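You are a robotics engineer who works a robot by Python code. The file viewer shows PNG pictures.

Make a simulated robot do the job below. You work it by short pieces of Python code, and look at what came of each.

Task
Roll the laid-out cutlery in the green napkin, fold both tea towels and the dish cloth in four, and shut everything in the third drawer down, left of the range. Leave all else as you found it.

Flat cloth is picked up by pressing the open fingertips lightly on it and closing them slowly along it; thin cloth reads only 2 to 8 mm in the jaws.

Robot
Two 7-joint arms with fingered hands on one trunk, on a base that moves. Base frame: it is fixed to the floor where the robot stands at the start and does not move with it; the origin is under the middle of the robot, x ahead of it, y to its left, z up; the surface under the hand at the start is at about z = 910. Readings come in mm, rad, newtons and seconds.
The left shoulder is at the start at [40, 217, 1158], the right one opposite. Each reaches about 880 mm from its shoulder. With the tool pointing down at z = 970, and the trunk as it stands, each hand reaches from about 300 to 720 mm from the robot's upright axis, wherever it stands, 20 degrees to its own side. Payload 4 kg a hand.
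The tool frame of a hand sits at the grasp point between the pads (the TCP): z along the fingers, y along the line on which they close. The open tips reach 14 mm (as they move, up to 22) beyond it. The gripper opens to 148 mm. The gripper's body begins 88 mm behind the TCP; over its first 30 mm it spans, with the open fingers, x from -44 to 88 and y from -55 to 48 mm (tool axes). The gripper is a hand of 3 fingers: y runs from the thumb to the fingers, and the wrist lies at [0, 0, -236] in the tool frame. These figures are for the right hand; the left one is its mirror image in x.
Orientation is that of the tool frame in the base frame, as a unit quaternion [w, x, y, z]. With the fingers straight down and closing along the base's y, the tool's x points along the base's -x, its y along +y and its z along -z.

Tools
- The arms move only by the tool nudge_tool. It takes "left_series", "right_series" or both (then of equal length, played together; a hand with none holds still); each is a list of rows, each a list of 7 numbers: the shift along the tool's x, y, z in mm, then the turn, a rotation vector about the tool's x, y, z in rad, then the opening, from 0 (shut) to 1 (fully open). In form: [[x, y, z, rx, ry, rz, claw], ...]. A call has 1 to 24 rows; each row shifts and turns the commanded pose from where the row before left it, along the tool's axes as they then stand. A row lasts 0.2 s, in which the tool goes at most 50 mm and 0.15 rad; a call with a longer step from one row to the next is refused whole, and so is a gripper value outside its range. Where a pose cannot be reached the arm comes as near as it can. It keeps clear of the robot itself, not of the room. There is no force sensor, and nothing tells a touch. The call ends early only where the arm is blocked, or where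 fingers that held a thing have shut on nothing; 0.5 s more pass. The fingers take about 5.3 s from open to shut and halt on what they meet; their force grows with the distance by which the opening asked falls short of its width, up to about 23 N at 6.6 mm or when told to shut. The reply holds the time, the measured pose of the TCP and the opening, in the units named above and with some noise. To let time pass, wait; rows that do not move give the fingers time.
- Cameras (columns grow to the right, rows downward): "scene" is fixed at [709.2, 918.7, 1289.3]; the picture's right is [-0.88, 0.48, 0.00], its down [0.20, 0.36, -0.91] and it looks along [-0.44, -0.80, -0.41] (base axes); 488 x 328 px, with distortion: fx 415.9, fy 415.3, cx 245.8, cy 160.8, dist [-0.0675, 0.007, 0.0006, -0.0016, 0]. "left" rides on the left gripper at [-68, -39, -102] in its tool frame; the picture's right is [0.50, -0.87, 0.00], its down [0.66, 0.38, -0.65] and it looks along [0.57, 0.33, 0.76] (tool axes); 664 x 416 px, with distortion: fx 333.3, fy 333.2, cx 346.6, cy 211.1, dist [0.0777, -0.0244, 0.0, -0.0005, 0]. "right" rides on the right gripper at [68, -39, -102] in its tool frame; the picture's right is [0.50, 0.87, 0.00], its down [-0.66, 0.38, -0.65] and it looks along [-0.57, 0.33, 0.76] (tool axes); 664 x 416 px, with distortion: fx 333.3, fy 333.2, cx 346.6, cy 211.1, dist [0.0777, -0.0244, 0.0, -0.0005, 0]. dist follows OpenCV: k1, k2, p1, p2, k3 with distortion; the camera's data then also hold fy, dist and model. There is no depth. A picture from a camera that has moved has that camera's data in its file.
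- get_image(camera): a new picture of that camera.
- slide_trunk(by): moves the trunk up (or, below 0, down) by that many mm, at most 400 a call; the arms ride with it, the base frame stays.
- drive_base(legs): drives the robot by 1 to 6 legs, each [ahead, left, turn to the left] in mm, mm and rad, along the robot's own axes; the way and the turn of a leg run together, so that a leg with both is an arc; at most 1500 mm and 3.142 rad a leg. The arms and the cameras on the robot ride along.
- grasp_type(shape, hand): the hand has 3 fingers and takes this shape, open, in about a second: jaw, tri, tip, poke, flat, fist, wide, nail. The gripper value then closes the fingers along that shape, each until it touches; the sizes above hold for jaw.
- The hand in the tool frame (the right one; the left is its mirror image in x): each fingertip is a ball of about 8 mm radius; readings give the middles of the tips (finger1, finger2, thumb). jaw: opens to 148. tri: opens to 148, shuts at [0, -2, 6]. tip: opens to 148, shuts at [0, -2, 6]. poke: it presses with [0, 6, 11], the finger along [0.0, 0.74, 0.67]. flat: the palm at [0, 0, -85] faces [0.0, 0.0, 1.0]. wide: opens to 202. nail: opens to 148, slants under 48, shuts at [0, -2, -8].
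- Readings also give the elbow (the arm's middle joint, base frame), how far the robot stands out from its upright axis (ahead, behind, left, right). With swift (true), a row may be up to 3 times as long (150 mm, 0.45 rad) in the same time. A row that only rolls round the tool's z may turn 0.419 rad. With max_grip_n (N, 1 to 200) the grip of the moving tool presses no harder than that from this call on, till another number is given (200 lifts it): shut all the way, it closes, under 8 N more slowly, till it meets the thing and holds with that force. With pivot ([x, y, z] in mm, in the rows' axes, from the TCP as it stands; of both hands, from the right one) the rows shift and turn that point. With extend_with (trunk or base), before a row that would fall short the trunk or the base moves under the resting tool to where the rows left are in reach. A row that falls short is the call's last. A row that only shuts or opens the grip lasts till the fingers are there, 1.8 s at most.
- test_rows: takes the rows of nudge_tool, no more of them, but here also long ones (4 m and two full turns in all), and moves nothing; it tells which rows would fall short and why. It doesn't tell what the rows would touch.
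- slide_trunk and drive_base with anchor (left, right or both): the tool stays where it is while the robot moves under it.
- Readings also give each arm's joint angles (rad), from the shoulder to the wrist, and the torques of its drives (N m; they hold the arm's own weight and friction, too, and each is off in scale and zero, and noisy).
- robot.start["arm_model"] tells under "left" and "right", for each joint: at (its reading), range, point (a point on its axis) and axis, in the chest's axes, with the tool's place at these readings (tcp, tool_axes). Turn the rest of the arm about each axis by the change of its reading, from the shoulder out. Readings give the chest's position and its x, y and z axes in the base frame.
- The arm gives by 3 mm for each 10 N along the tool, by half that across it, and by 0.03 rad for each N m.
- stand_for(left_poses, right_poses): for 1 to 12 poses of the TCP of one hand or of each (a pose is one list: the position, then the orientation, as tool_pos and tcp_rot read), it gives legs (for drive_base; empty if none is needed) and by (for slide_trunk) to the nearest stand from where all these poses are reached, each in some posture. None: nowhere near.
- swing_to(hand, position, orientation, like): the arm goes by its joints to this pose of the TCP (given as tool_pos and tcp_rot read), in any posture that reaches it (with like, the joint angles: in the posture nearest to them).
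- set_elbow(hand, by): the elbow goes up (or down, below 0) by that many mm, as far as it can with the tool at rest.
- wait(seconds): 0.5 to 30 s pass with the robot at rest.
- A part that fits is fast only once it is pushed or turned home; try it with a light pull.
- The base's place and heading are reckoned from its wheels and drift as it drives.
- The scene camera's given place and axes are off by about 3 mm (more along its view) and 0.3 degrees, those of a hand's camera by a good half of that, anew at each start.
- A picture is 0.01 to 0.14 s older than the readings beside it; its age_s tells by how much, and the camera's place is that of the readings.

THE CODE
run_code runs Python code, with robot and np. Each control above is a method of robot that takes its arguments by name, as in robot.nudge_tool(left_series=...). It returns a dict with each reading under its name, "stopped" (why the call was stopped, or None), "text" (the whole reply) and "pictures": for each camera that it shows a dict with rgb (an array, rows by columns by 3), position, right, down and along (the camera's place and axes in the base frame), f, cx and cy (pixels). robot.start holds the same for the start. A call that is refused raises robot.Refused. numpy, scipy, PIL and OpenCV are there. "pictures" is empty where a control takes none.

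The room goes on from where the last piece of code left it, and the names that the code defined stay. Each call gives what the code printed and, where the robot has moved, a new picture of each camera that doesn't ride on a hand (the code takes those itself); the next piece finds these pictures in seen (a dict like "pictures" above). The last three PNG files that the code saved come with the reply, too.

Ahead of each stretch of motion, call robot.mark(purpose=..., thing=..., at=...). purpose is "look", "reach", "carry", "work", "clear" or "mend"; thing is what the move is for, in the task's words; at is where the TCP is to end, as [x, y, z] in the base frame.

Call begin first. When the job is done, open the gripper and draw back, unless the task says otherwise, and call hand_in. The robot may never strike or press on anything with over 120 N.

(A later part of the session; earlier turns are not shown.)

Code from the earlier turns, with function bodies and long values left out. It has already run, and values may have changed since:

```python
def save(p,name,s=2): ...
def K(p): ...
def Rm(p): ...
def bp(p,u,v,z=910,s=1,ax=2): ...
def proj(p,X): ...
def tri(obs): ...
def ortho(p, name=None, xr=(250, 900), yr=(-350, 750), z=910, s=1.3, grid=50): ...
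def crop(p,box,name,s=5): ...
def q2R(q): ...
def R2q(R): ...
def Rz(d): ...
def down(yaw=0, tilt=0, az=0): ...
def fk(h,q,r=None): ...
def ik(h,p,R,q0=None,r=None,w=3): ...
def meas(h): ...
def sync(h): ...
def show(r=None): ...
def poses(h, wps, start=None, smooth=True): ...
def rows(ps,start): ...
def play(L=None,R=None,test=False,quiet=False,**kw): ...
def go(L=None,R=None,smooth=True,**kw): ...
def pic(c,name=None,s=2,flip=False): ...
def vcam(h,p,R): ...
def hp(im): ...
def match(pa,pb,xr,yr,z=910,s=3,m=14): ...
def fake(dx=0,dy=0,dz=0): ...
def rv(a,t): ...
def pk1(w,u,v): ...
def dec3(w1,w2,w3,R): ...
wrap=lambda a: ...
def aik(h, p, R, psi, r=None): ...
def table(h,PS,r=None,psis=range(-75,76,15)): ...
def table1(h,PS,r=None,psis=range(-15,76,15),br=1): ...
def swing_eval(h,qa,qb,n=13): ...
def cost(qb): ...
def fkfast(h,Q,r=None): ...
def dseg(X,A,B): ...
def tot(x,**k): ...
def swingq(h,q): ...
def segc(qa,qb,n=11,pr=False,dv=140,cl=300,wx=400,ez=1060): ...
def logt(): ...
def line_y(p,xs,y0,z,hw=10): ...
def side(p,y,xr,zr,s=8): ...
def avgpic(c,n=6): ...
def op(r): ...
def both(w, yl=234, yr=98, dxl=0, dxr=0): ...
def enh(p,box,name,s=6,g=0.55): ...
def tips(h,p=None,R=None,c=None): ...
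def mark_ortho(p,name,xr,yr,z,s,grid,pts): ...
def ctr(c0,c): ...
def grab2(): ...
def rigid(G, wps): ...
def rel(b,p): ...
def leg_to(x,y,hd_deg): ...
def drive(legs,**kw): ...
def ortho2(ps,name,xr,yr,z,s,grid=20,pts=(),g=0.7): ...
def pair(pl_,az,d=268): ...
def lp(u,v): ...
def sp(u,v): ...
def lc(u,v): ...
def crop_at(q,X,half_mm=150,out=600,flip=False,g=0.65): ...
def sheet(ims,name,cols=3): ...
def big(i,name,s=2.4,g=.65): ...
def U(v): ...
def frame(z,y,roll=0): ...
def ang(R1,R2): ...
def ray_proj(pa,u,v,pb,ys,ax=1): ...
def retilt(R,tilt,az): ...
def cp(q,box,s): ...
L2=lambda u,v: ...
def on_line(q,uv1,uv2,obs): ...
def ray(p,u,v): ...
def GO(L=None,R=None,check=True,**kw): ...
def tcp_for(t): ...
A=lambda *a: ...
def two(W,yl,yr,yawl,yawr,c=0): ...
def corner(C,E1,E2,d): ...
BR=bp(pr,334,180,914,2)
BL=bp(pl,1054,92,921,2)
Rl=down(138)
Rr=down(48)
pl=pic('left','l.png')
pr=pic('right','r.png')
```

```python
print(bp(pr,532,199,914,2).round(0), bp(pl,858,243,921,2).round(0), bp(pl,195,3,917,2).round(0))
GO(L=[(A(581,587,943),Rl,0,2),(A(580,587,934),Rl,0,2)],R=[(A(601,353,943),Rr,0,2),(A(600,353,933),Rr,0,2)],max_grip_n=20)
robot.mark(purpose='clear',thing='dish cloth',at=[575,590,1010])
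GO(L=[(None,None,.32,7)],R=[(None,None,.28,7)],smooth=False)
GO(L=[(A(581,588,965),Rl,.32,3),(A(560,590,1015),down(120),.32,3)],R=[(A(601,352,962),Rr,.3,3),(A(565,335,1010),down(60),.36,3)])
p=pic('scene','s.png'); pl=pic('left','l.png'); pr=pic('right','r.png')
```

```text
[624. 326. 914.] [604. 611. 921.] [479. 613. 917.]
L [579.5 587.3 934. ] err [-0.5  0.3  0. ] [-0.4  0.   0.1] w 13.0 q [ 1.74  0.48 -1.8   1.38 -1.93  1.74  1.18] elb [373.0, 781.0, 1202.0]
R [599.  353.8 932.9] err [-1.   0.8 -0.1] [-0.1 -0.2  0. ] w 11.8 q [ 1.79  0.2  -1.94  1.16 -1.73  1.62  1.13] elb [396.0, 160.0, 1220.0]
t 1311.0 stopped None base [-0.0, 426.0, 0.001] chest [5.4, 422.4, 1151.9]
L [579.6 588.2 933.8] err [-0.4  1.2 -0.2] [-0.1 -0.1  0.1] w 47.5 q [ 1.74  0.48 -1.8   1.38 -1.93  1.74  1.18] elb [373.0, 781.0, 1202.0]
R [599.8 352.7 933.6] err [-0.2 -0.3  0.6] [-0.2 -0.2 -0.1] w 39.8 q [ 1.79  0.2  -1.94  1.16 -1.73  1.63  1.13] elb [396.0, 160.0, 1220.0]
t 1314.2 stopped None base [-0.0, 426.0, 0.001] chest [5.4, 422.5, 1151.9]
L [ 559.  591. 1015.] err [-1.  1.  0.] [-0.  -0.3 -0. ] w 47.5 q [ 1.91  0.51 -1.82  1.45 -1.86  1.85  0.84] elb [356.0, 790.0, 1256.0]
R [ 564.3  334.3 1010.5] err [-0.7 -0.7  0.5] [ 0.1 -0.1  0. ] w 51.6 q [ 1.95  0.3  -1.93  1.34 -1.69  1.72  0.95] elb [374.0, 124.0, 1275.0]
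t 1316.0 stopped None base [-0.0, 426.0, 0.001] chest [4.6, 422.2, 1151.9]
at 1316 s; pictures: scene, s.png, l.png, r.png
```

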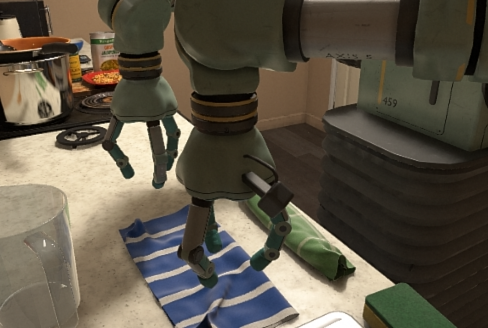

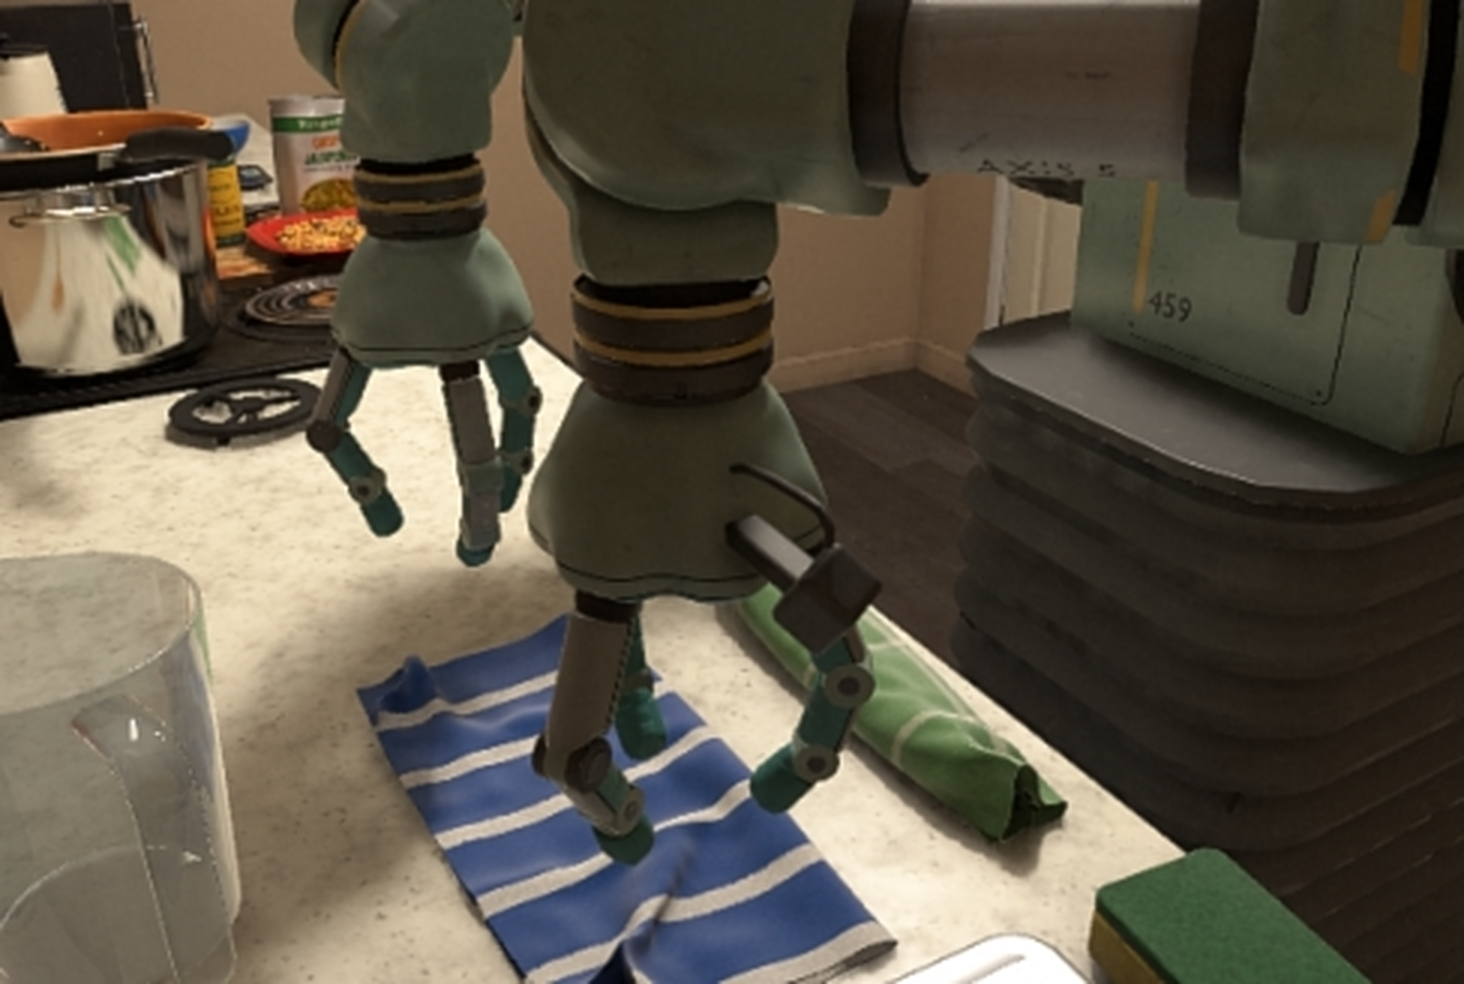

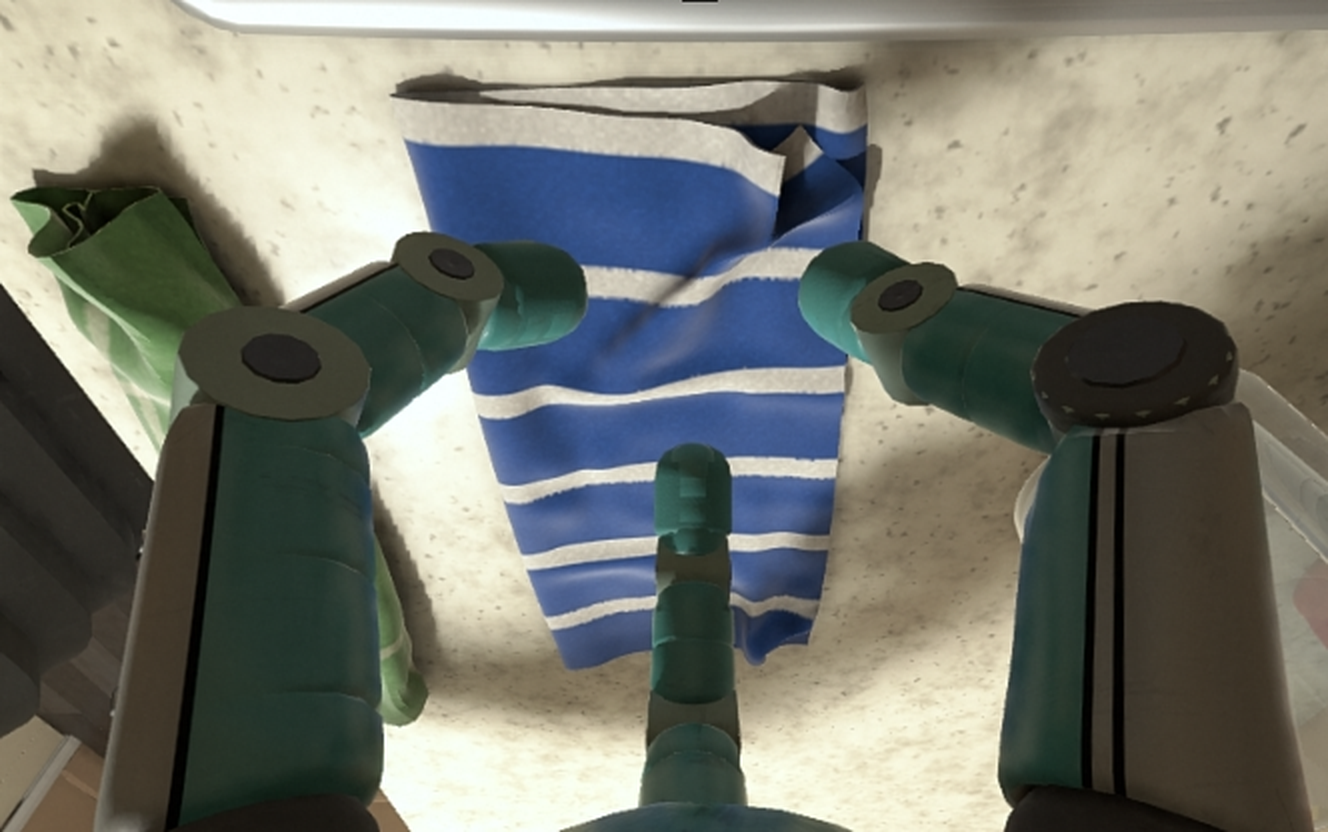

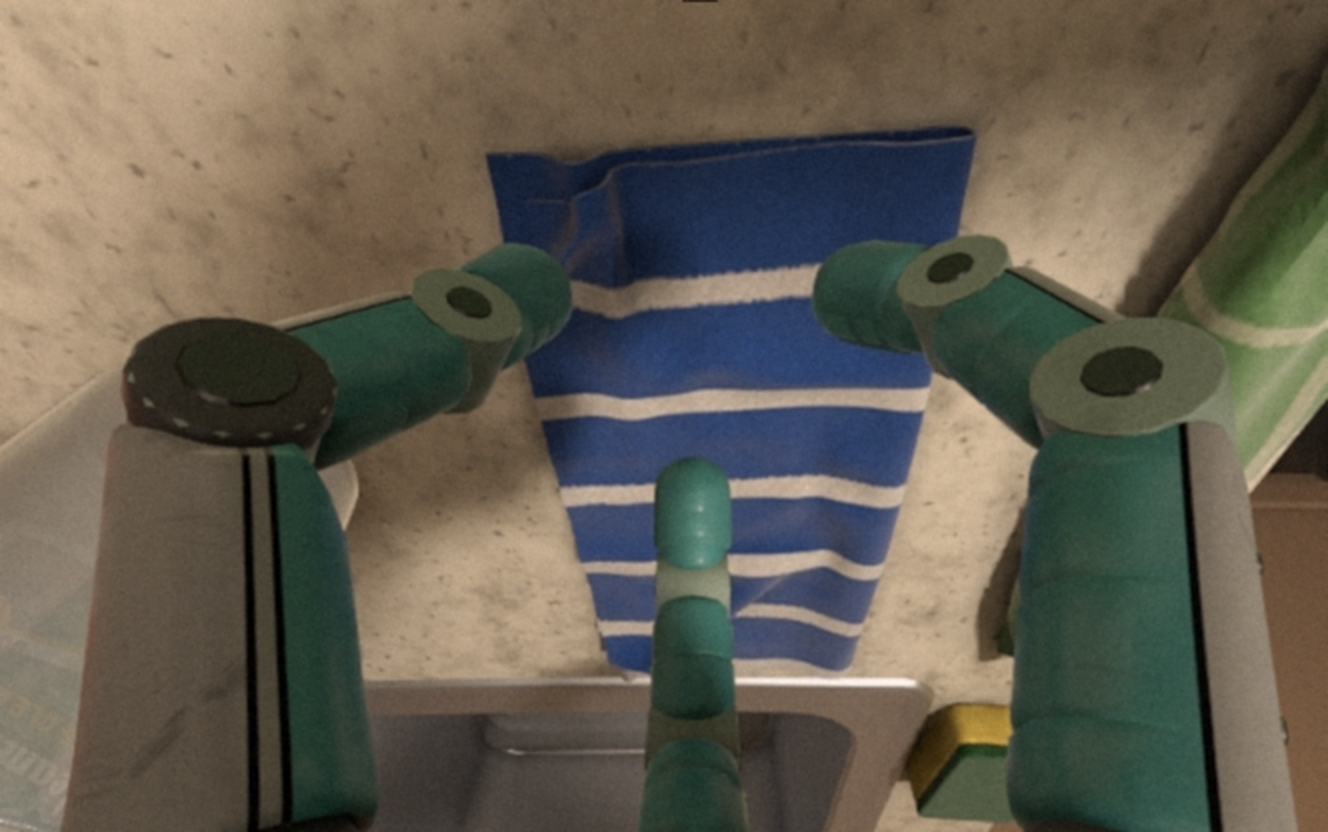

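```python
a=bp(pr,487,153,914,2); b=bp(pr,975,132,916,2); m=(a+b)/2; print(a.round(0),b.round(0),m.round(0), bp(pl,392,96,917,2).round(0),bp(pl,866,85,921,2).round(0))
Rl=down(123)
c=A(m[0]-3,m[1]+30,0)
robot.mark(purpose='reach',thing='dish cloth, right end',at=[float(c[0]),float(c[1]),923])
GO(R=[(A(520,240,1030),down(50),.36,4),(A(450,130,1050),down(40),.36,6)],L=[(A(556,520,1010),Rl,.32,3),(A(c[0],c[1]+10,975),Rl,.32,5),(A(c[0],c[1],955),Rl,.32,2)])
pl=pic('left','l.png')
ortho2([pl],'o.png',(460,650),(290,430),915,4,pts=tips('left'))
```

```text
[624. 326. 914.] [486. 319. 916.] [555. 323. 915.] [477. 615. 917.] [606. 619. 921.]
L [551.1 352.4 955.4] err [-0.74 -0.24  0.4 ] [ 0.1 -0.1  0.1] w 47.5 q [ 1.75 -0.05 -1.76  1.1  -1.88  1.78  1.14] elb [398.0, 591.0, 1212.0]
R [ 448.6  128.9 1049.8] err [-1.4 -1.1 -0.2] [ 0.1 -0.3 -0.1] w 51.6 q [ 2.23  0.9  -2.04  1.89 -1.76  1.83  1.18] elb [242.0, -65.0, 1293.0]
t 1319.2 stopped None base [-0.0, 426.0, 0.001] chest [4.5, 419.9, 1151.4]
at 1319 s; pictures: scene, l.png, o.png
```

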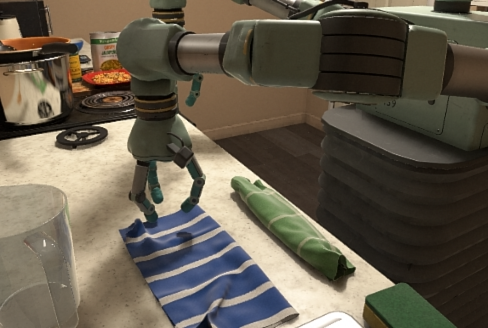

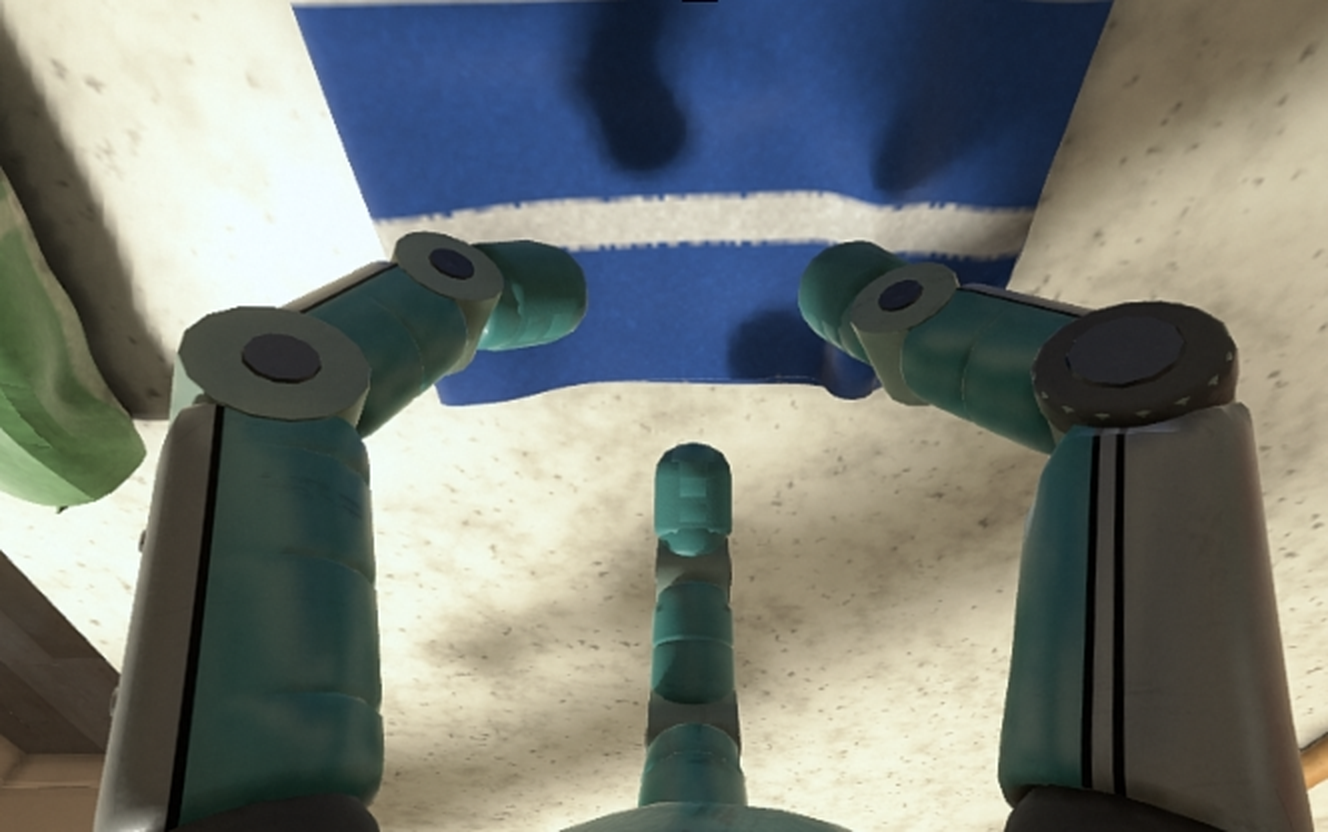

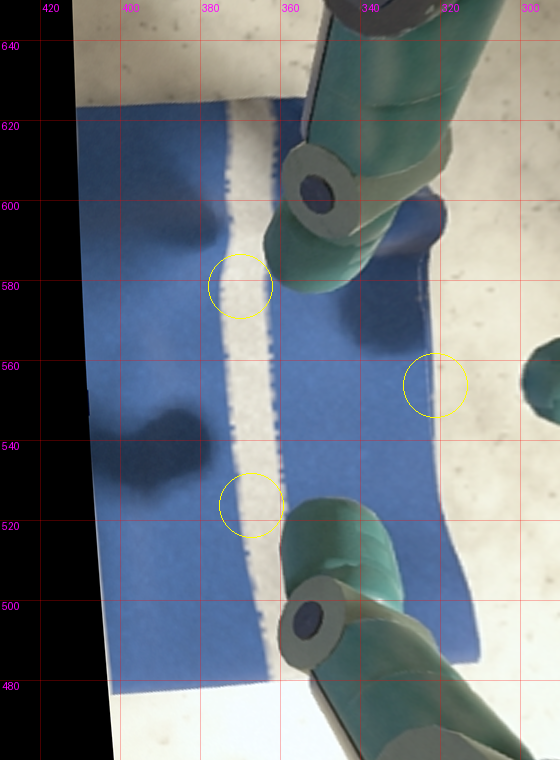

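```python
GO(L=[(A(553,355.5,923),Rl,.32,4)])
GO(L=[(None,None,.03,10),(None,None,0,1),(None,None,0,1)],max_grip_n=17,smooth=False)
robot.mark(purpose='work',thing='dish cloth: second fold',at=[543,590,940])
GO(L=[(A(553,362,955),Rl,0,3),(A(551,385,995),down(123,10,273),0,3)],max_grip_n=18)
p=pic('scene','s.png'); pl=pic('left','l.png')
```

```text
L [552.2 354.8 926.7] err [-0.8 -0.7  3.7] [-0.1 -0.2  0.2] w 48.0 q [ 1.7  -0.04 -1.77  1.11 -1.9   1.73  1.17] elb [401.0, 594.0, 1193.0]
R [ 448.   128.9 1050.2] err [-2.  -1.1  0.2] [ 0.  -0.4 -0.1] w 51.6 q [ 2.23  0.9  -2.04  1.89 -1.76  1.83  1.18] elb [242.0, -65.0, 1293.0]
t 1320.4 stopped None base [-0.0, 426.0, 0.001] chest [3.7, 419.8, 1151.5]
L [552.2 355.2 924.2] err [-0.8 -0.3  1.2] [ 0.1 -0.1  0.1] w 15.8 q [ 1.7  -0.04 -1.77  1.11 -1.9   1.73  1.17] elb [401.0, 594.0, 1192.0]
R [ 448.6  129.  1049.8] err [-1.4 -1.  -0.2] [ 0.1 -0.3 -0.1] w 51.6 q [ 2.23  0.9  -2.04  1.89 -1.76  1.83  1.18] elb [242.0, -65.0, 1293.0]
t 1324.1 stopped None base [-0.0, 426.0, 0.001] chest [4.5, 419.8, 1151.4]
L [550.3 384.8 995.5] err [-0.7 -0.2  0.5] [ 0.  -0.2  0.2] w 15.1 q [ 1.77  0.16 -1.64  1.3  -1.83  1.7   1.19] elb [398.0, 667.0, 1221.0]
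R [ 448.3  129.1 1049.3] err [-1.7 -0.9 -0.7] [ 0.1 -0.3 -0.1] w 51.6 q [ 2.23  0.9  -2.04  1.89 -1.76  1.83  1.18] elb [242.0, -66.0, 1292.0]
t 1325.9 stopped None base [-0.0, 426.1, 0.001] chest [4.5, 420.3, 1151.4]
at 1326 s; pictures: scene, s.png, l.png
```

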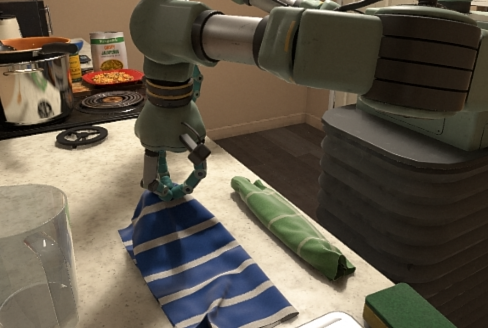

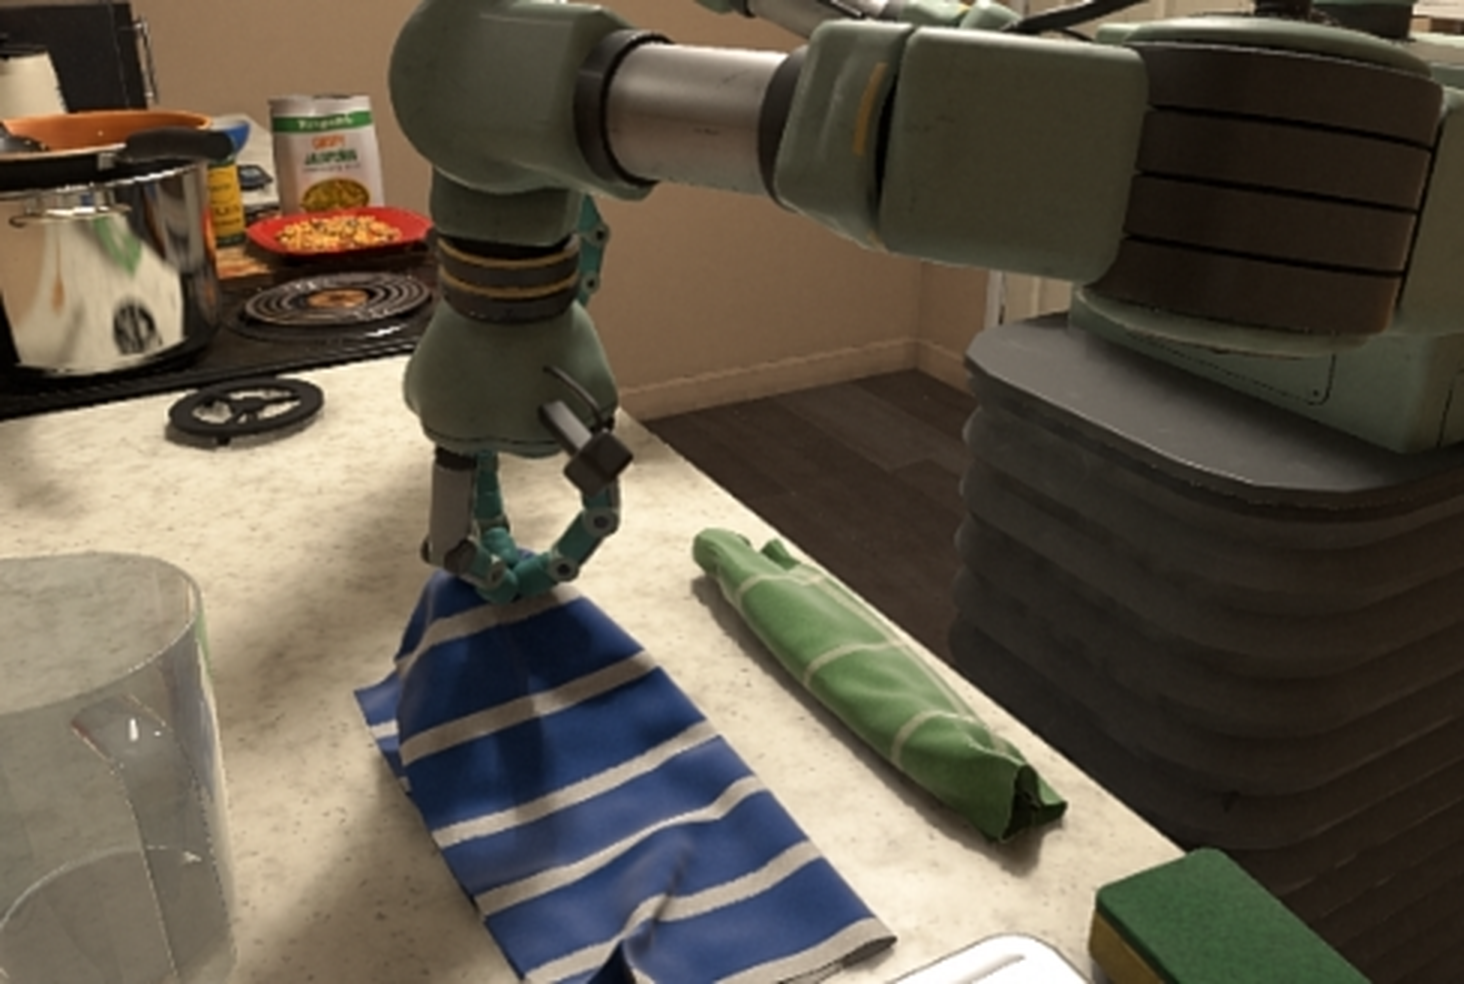

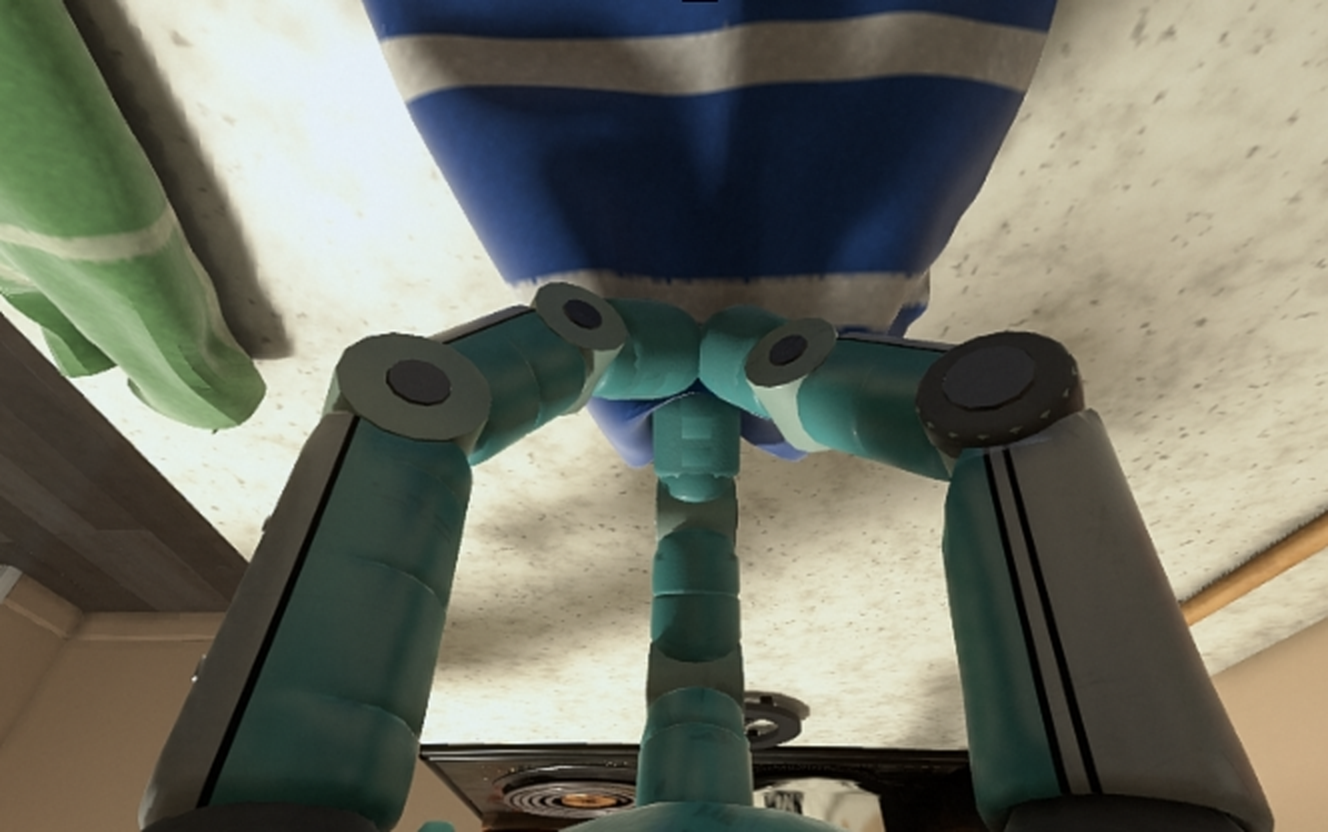

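```python
robot.mark(purpose='mend',thing='dish cloth: take both layers',at=[553,356,945])
GO(L=[(A(553,366,955),Rl,0,3),(A(553,362,931),Rl,0,3),(None,None,.33,7),(A(553,358,950),Rl,.35,2)],max_grip_n=18,smooth=False)
pl=pic('left','l.png'); p=pic('scene','s.png')
ortho2([pl],'o.png',(460,650),(290,430),915,4,pts=tips('left'))
```

```text
L [552.2 357.7 950.7] err [-0.8 -0.3  0.7] [-0.  -0.3  0.1] w 50.4 q [ 1.75 -0.03 -1.77  1.12 -1.87  1.76  1.15] elb [399.0, 597.0, 1211.0]
R [ 448.2  129.3 1049.5] err [-1.8 -0.7 -0.5] [ 0.1 -0.3 -0.1] w 51.6 q [ 2.23  0.9  -2.04  1.89 -1.76  1.83  1.18] elb [242.0, -65.0, 1292.0]
t 1330.8 stopped None base [-0.0, 426.0, 0.001] chest [4.4, 419.8, 1151.4]
at 1331 s; pictures: scene, l.png, s.png, o.png
```

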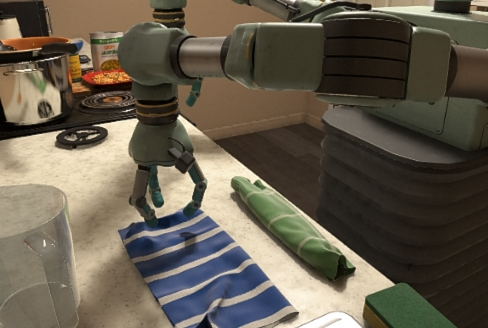

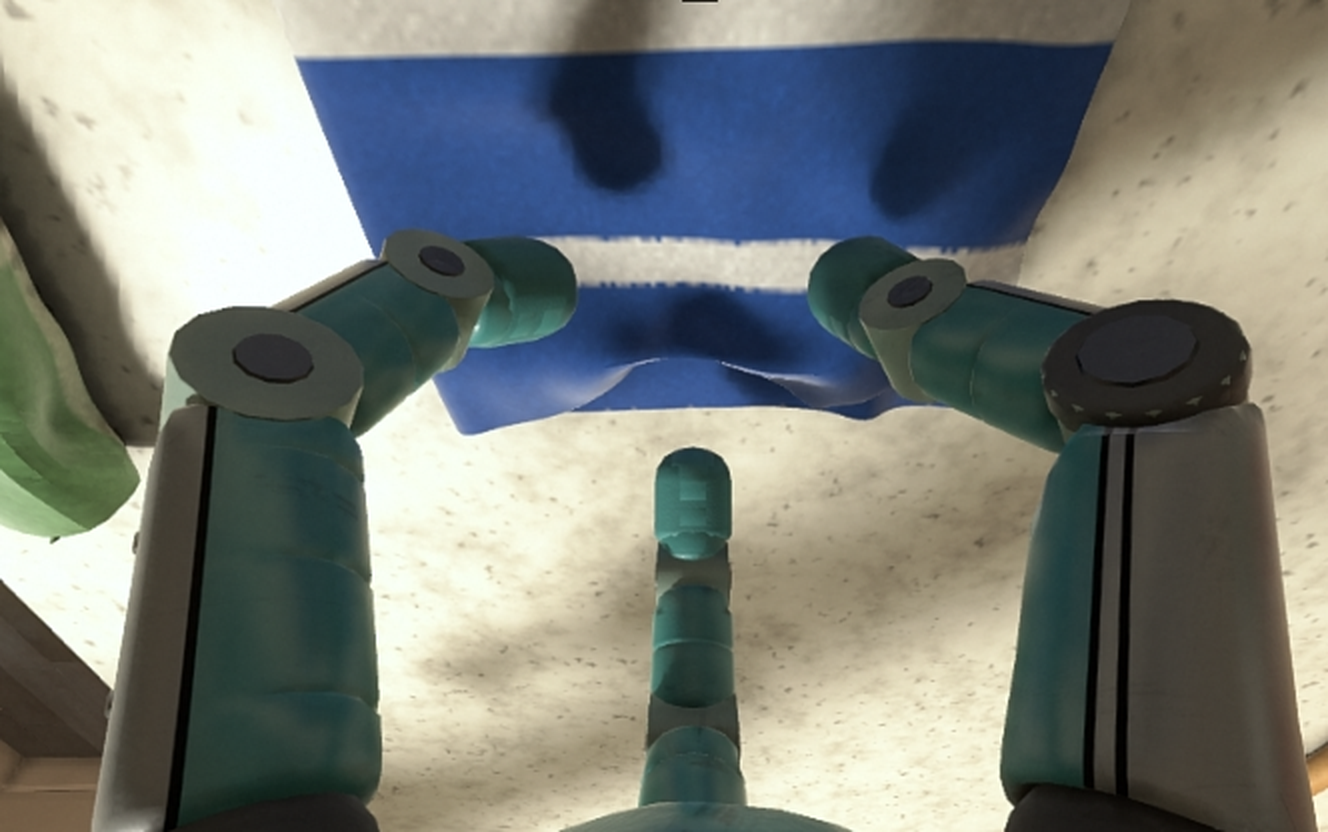

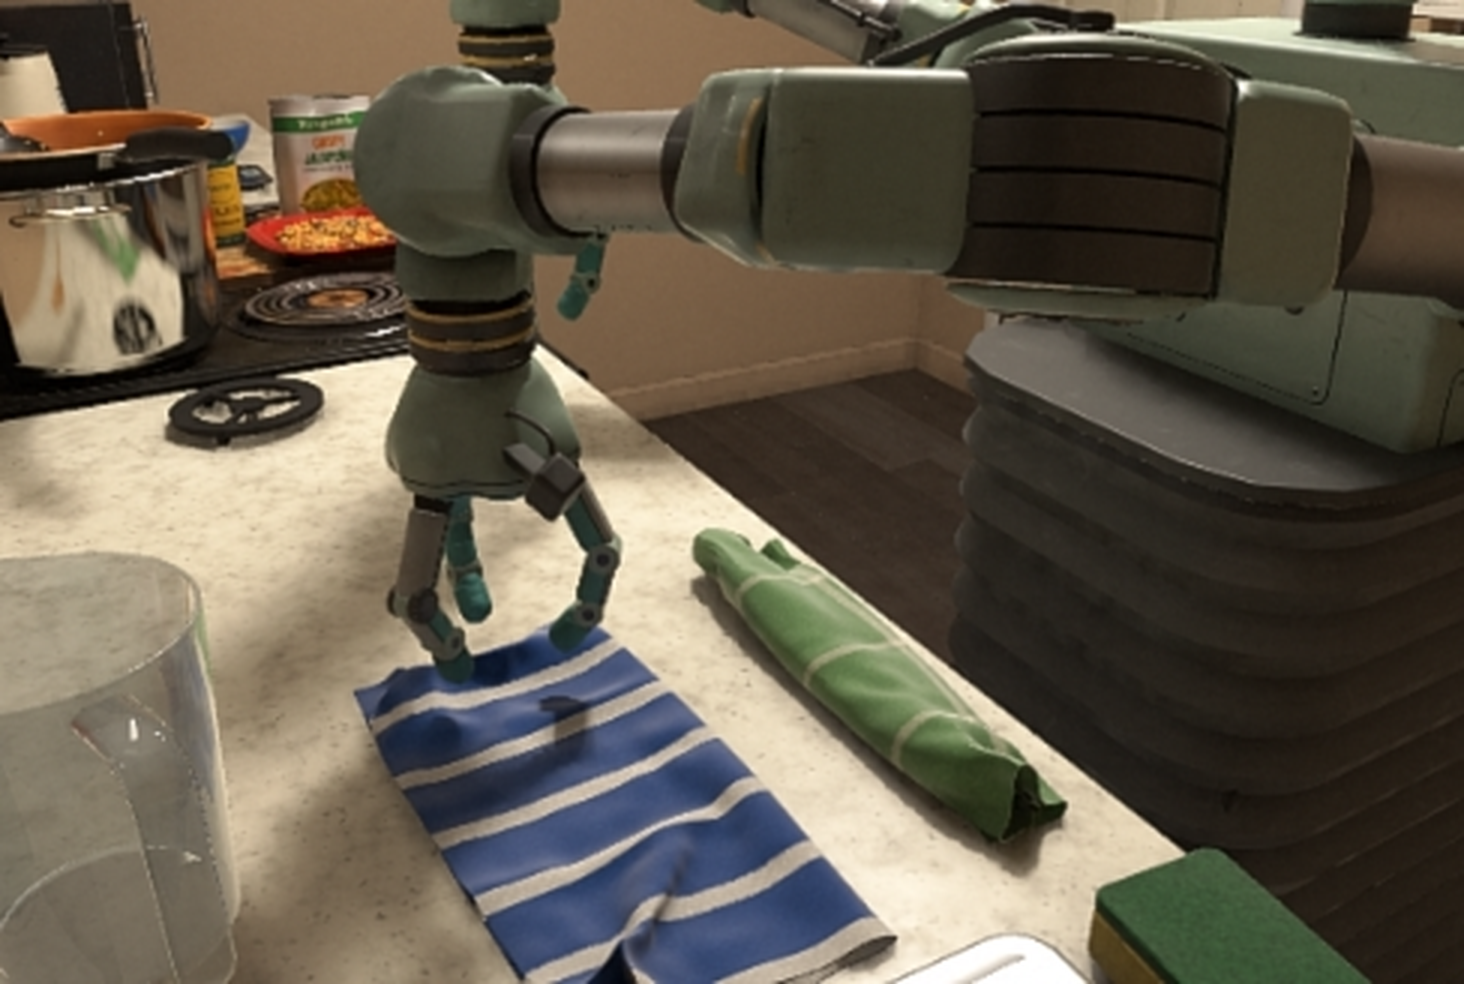

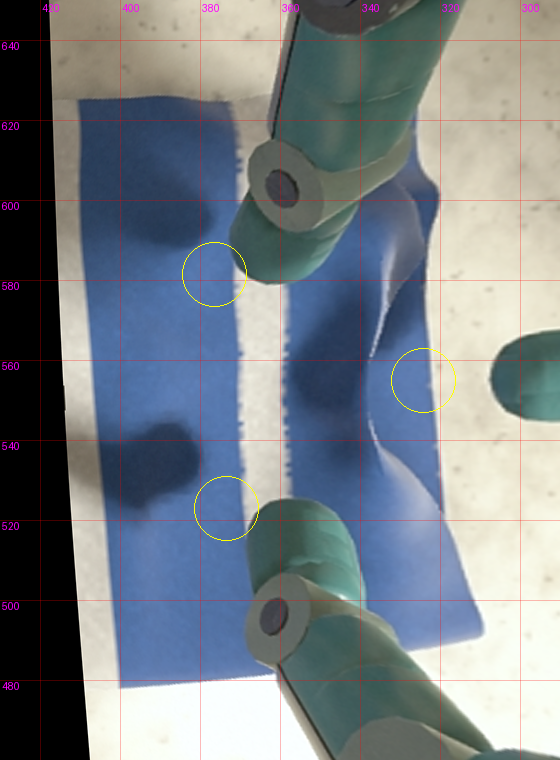

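```python
GO(L=[(A(553,360.5,922.5),Rl,.35,3)])
GO(L=[(None,None,.03,11),(None,None,0,1),(None,None,0,1)],max_grip_n=17,smooth=False)
robot.mark(purpose='work',thing='dish cloth: second fold',at=[543,590,940])
GO(L=[(A(553,366,955),Rl,0,3),(A(551,388,995),down(123,10,273),0,3)],max_grip_n=18)
p=pic('scene','s.png'); pl=pic('left','l.png'); pr=pic('right','r.png')
```

```text
L [552.  360.1 926.3] err [-1.  -0.4  3.8] [-0.  -0.3  0.1] w 51.1 q [ 1.71 -0.03 -1.78  1.13 -1.89  1.72  1.18] elb [401.0, 599.0, 1195.0]
R [ 447.6  129.4 1049.8] err [-2.4 -0.6 -0.2] [ 0.  -0.4 -0.1] w 51.6 q [ 2.23  0.9  -2.04  1.89 -1.76  1.83  1.18] elb [242.0, -65.0, 1292.0]
t 1331.9 stopped None base [-0.0, 426.1, 0.001] chest [3.5, 420.0, 1151.5]
L [552.2 360.1 924.7] err [-0.8 -0.4  2.2] [-0.  -0.3  0.1] w 15.1 q [ 1.7  -0.02 -1.78  1.13 -1.89  1.72  1.18] elb [401.0, 599.0, 1194.0]
R [ 448.1  129.4 1049.5] err [-1.9 -0.6 -0.5] [ 0.1 -0.3 -0.1] w 51.6 q [ 2.23  0.9  -2.04  1.89 -1.76  1.83  1.18] elb [242.0, -65.0, 1292.0]
t 1335.9 stopped None base [-0.0, 426.0, 0.001] chest [4.1, 419.9, 1151.4]
L [550.4 388.1 995.7] err [-0.6  0.1  0.7] [ 0.1 -0.1  0.1] w 14.9 q [ 1.77  0.17 -1.65  1.31 -1.82  1.7   1.19] elb [398.0, 669.0, 1223.0]
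R [ 448.2  129.3 1049.4] err [-1.8 -0.7 -0.6] [ 0.1 -0.3 -0.1] w 51.6 q [ 2.23  0.9  -2.04  1.89 -1.76  1.83  1.18] elb [242.0, -66.0, 1292.0]
t 1337.7 stopped None base [-0.0, 426.1, 0.001] chest [4.4, 420.5, 1151.4]
at 1338 s; pictures: scene, s.png, l.png, r.png
```

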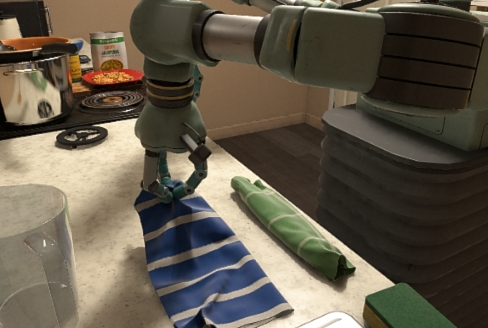

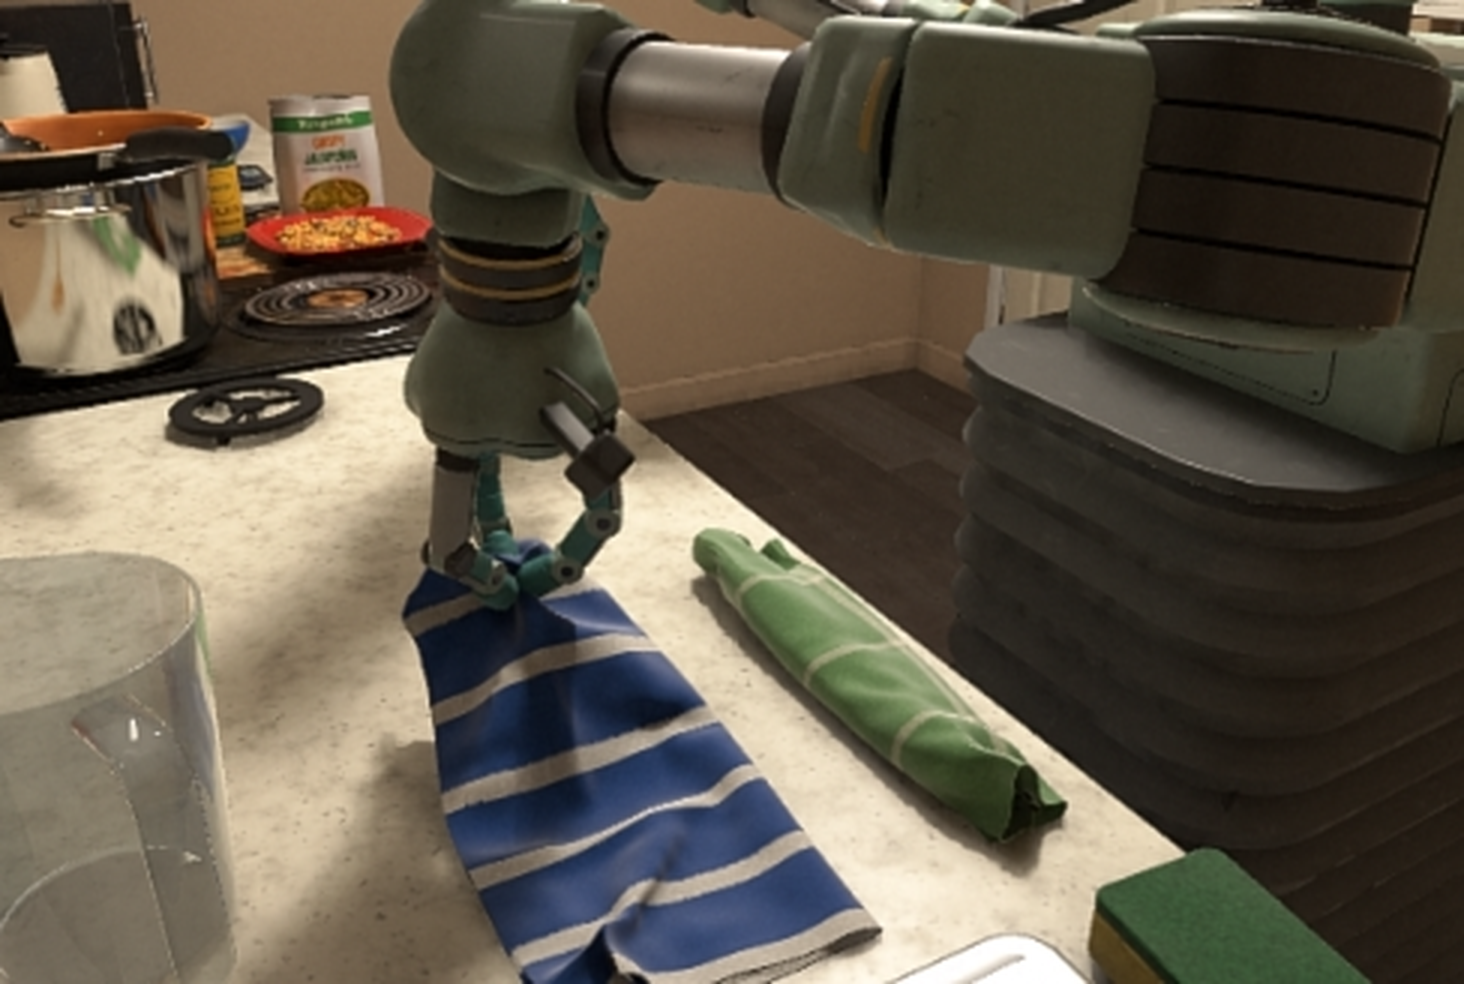

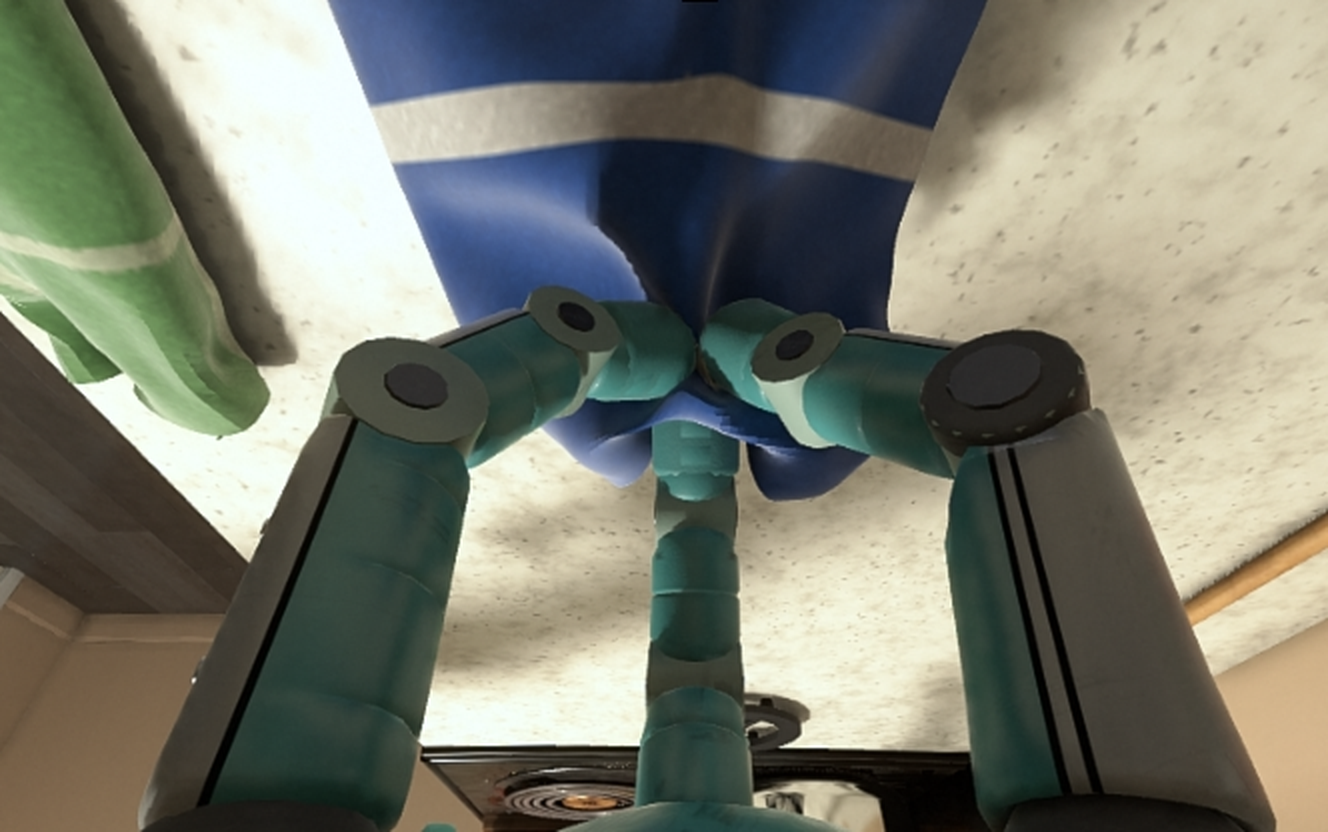

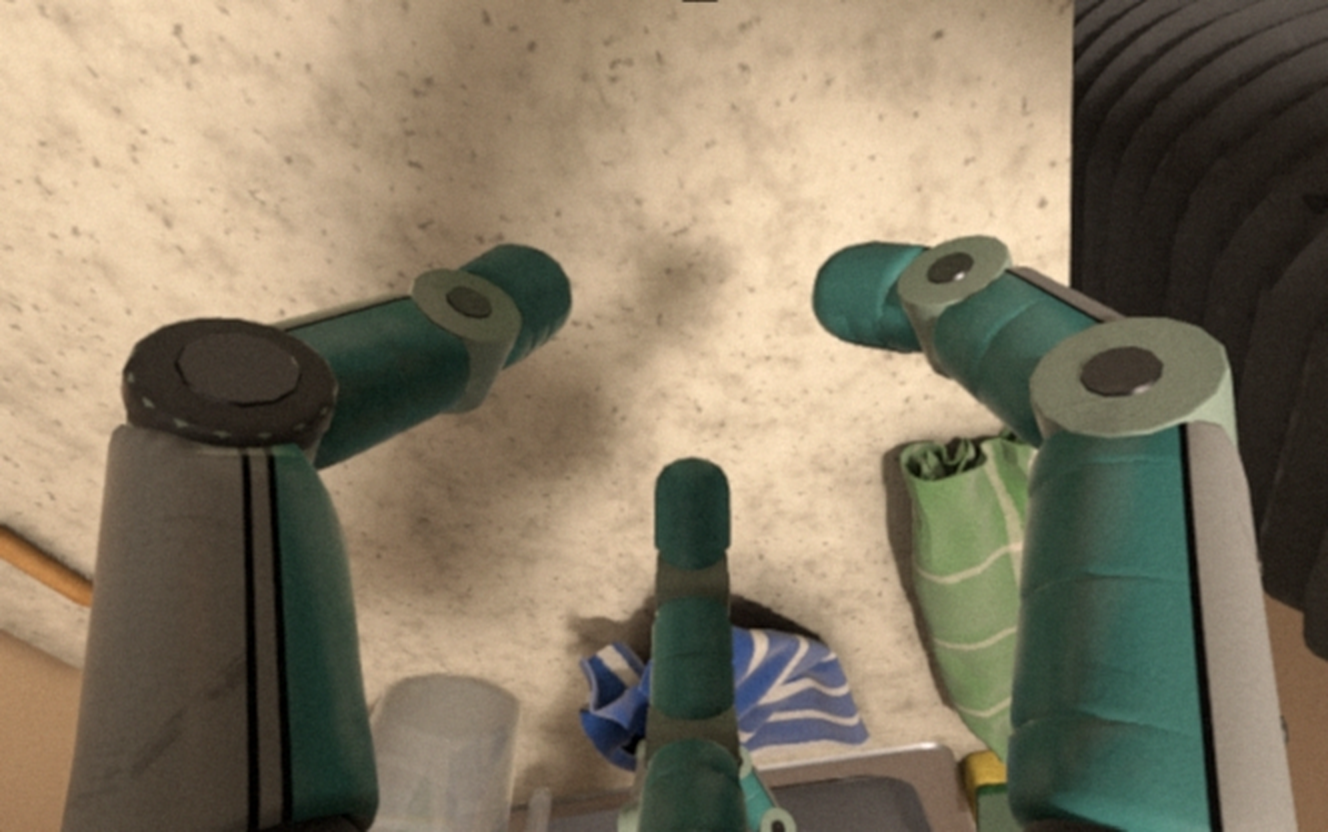

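```python
GO(L=[(A(549,425,1022),down(123,20,273),0,3),(A(547,470,1028),down(123,30,273),0,3),(A(545,515,1005),down(123,38,273),0,3)],max_grip_n=18)
p=pic('scene','s.png'); pl=pic('left','l.png'); pr=pic('right','r.jpg'); enh(pr,(250,270,480,416),'e.png',5,0.7)
```

```text
L [ 544.5  514.6 1005.1] err [-0.5 -0.4  0.1] [-0.1 -0.3 -0.1] w 14.6 q [ 1.53  0.71 -1.37  1.6  -1.61  1.43  1.01] elb [336.0, 854.0, 1146.0]
R [ 448.2  130.2 1049.7] err [-1.8  0.2 -0.3] [ 0.  -0.4 -0.1] w 51.6 q [ 2.23  0.9  -2.04  1.89 -1.76  1.83  1.18] elb [242.0, -66.0, 1292.0]
t 1340.8 stopped None base [-0.0, 426.1, 0.001] chest [4.2, 421.5, 1151.4]
at 1341 s; pictures: scene, s.png, l.png, e.png
```

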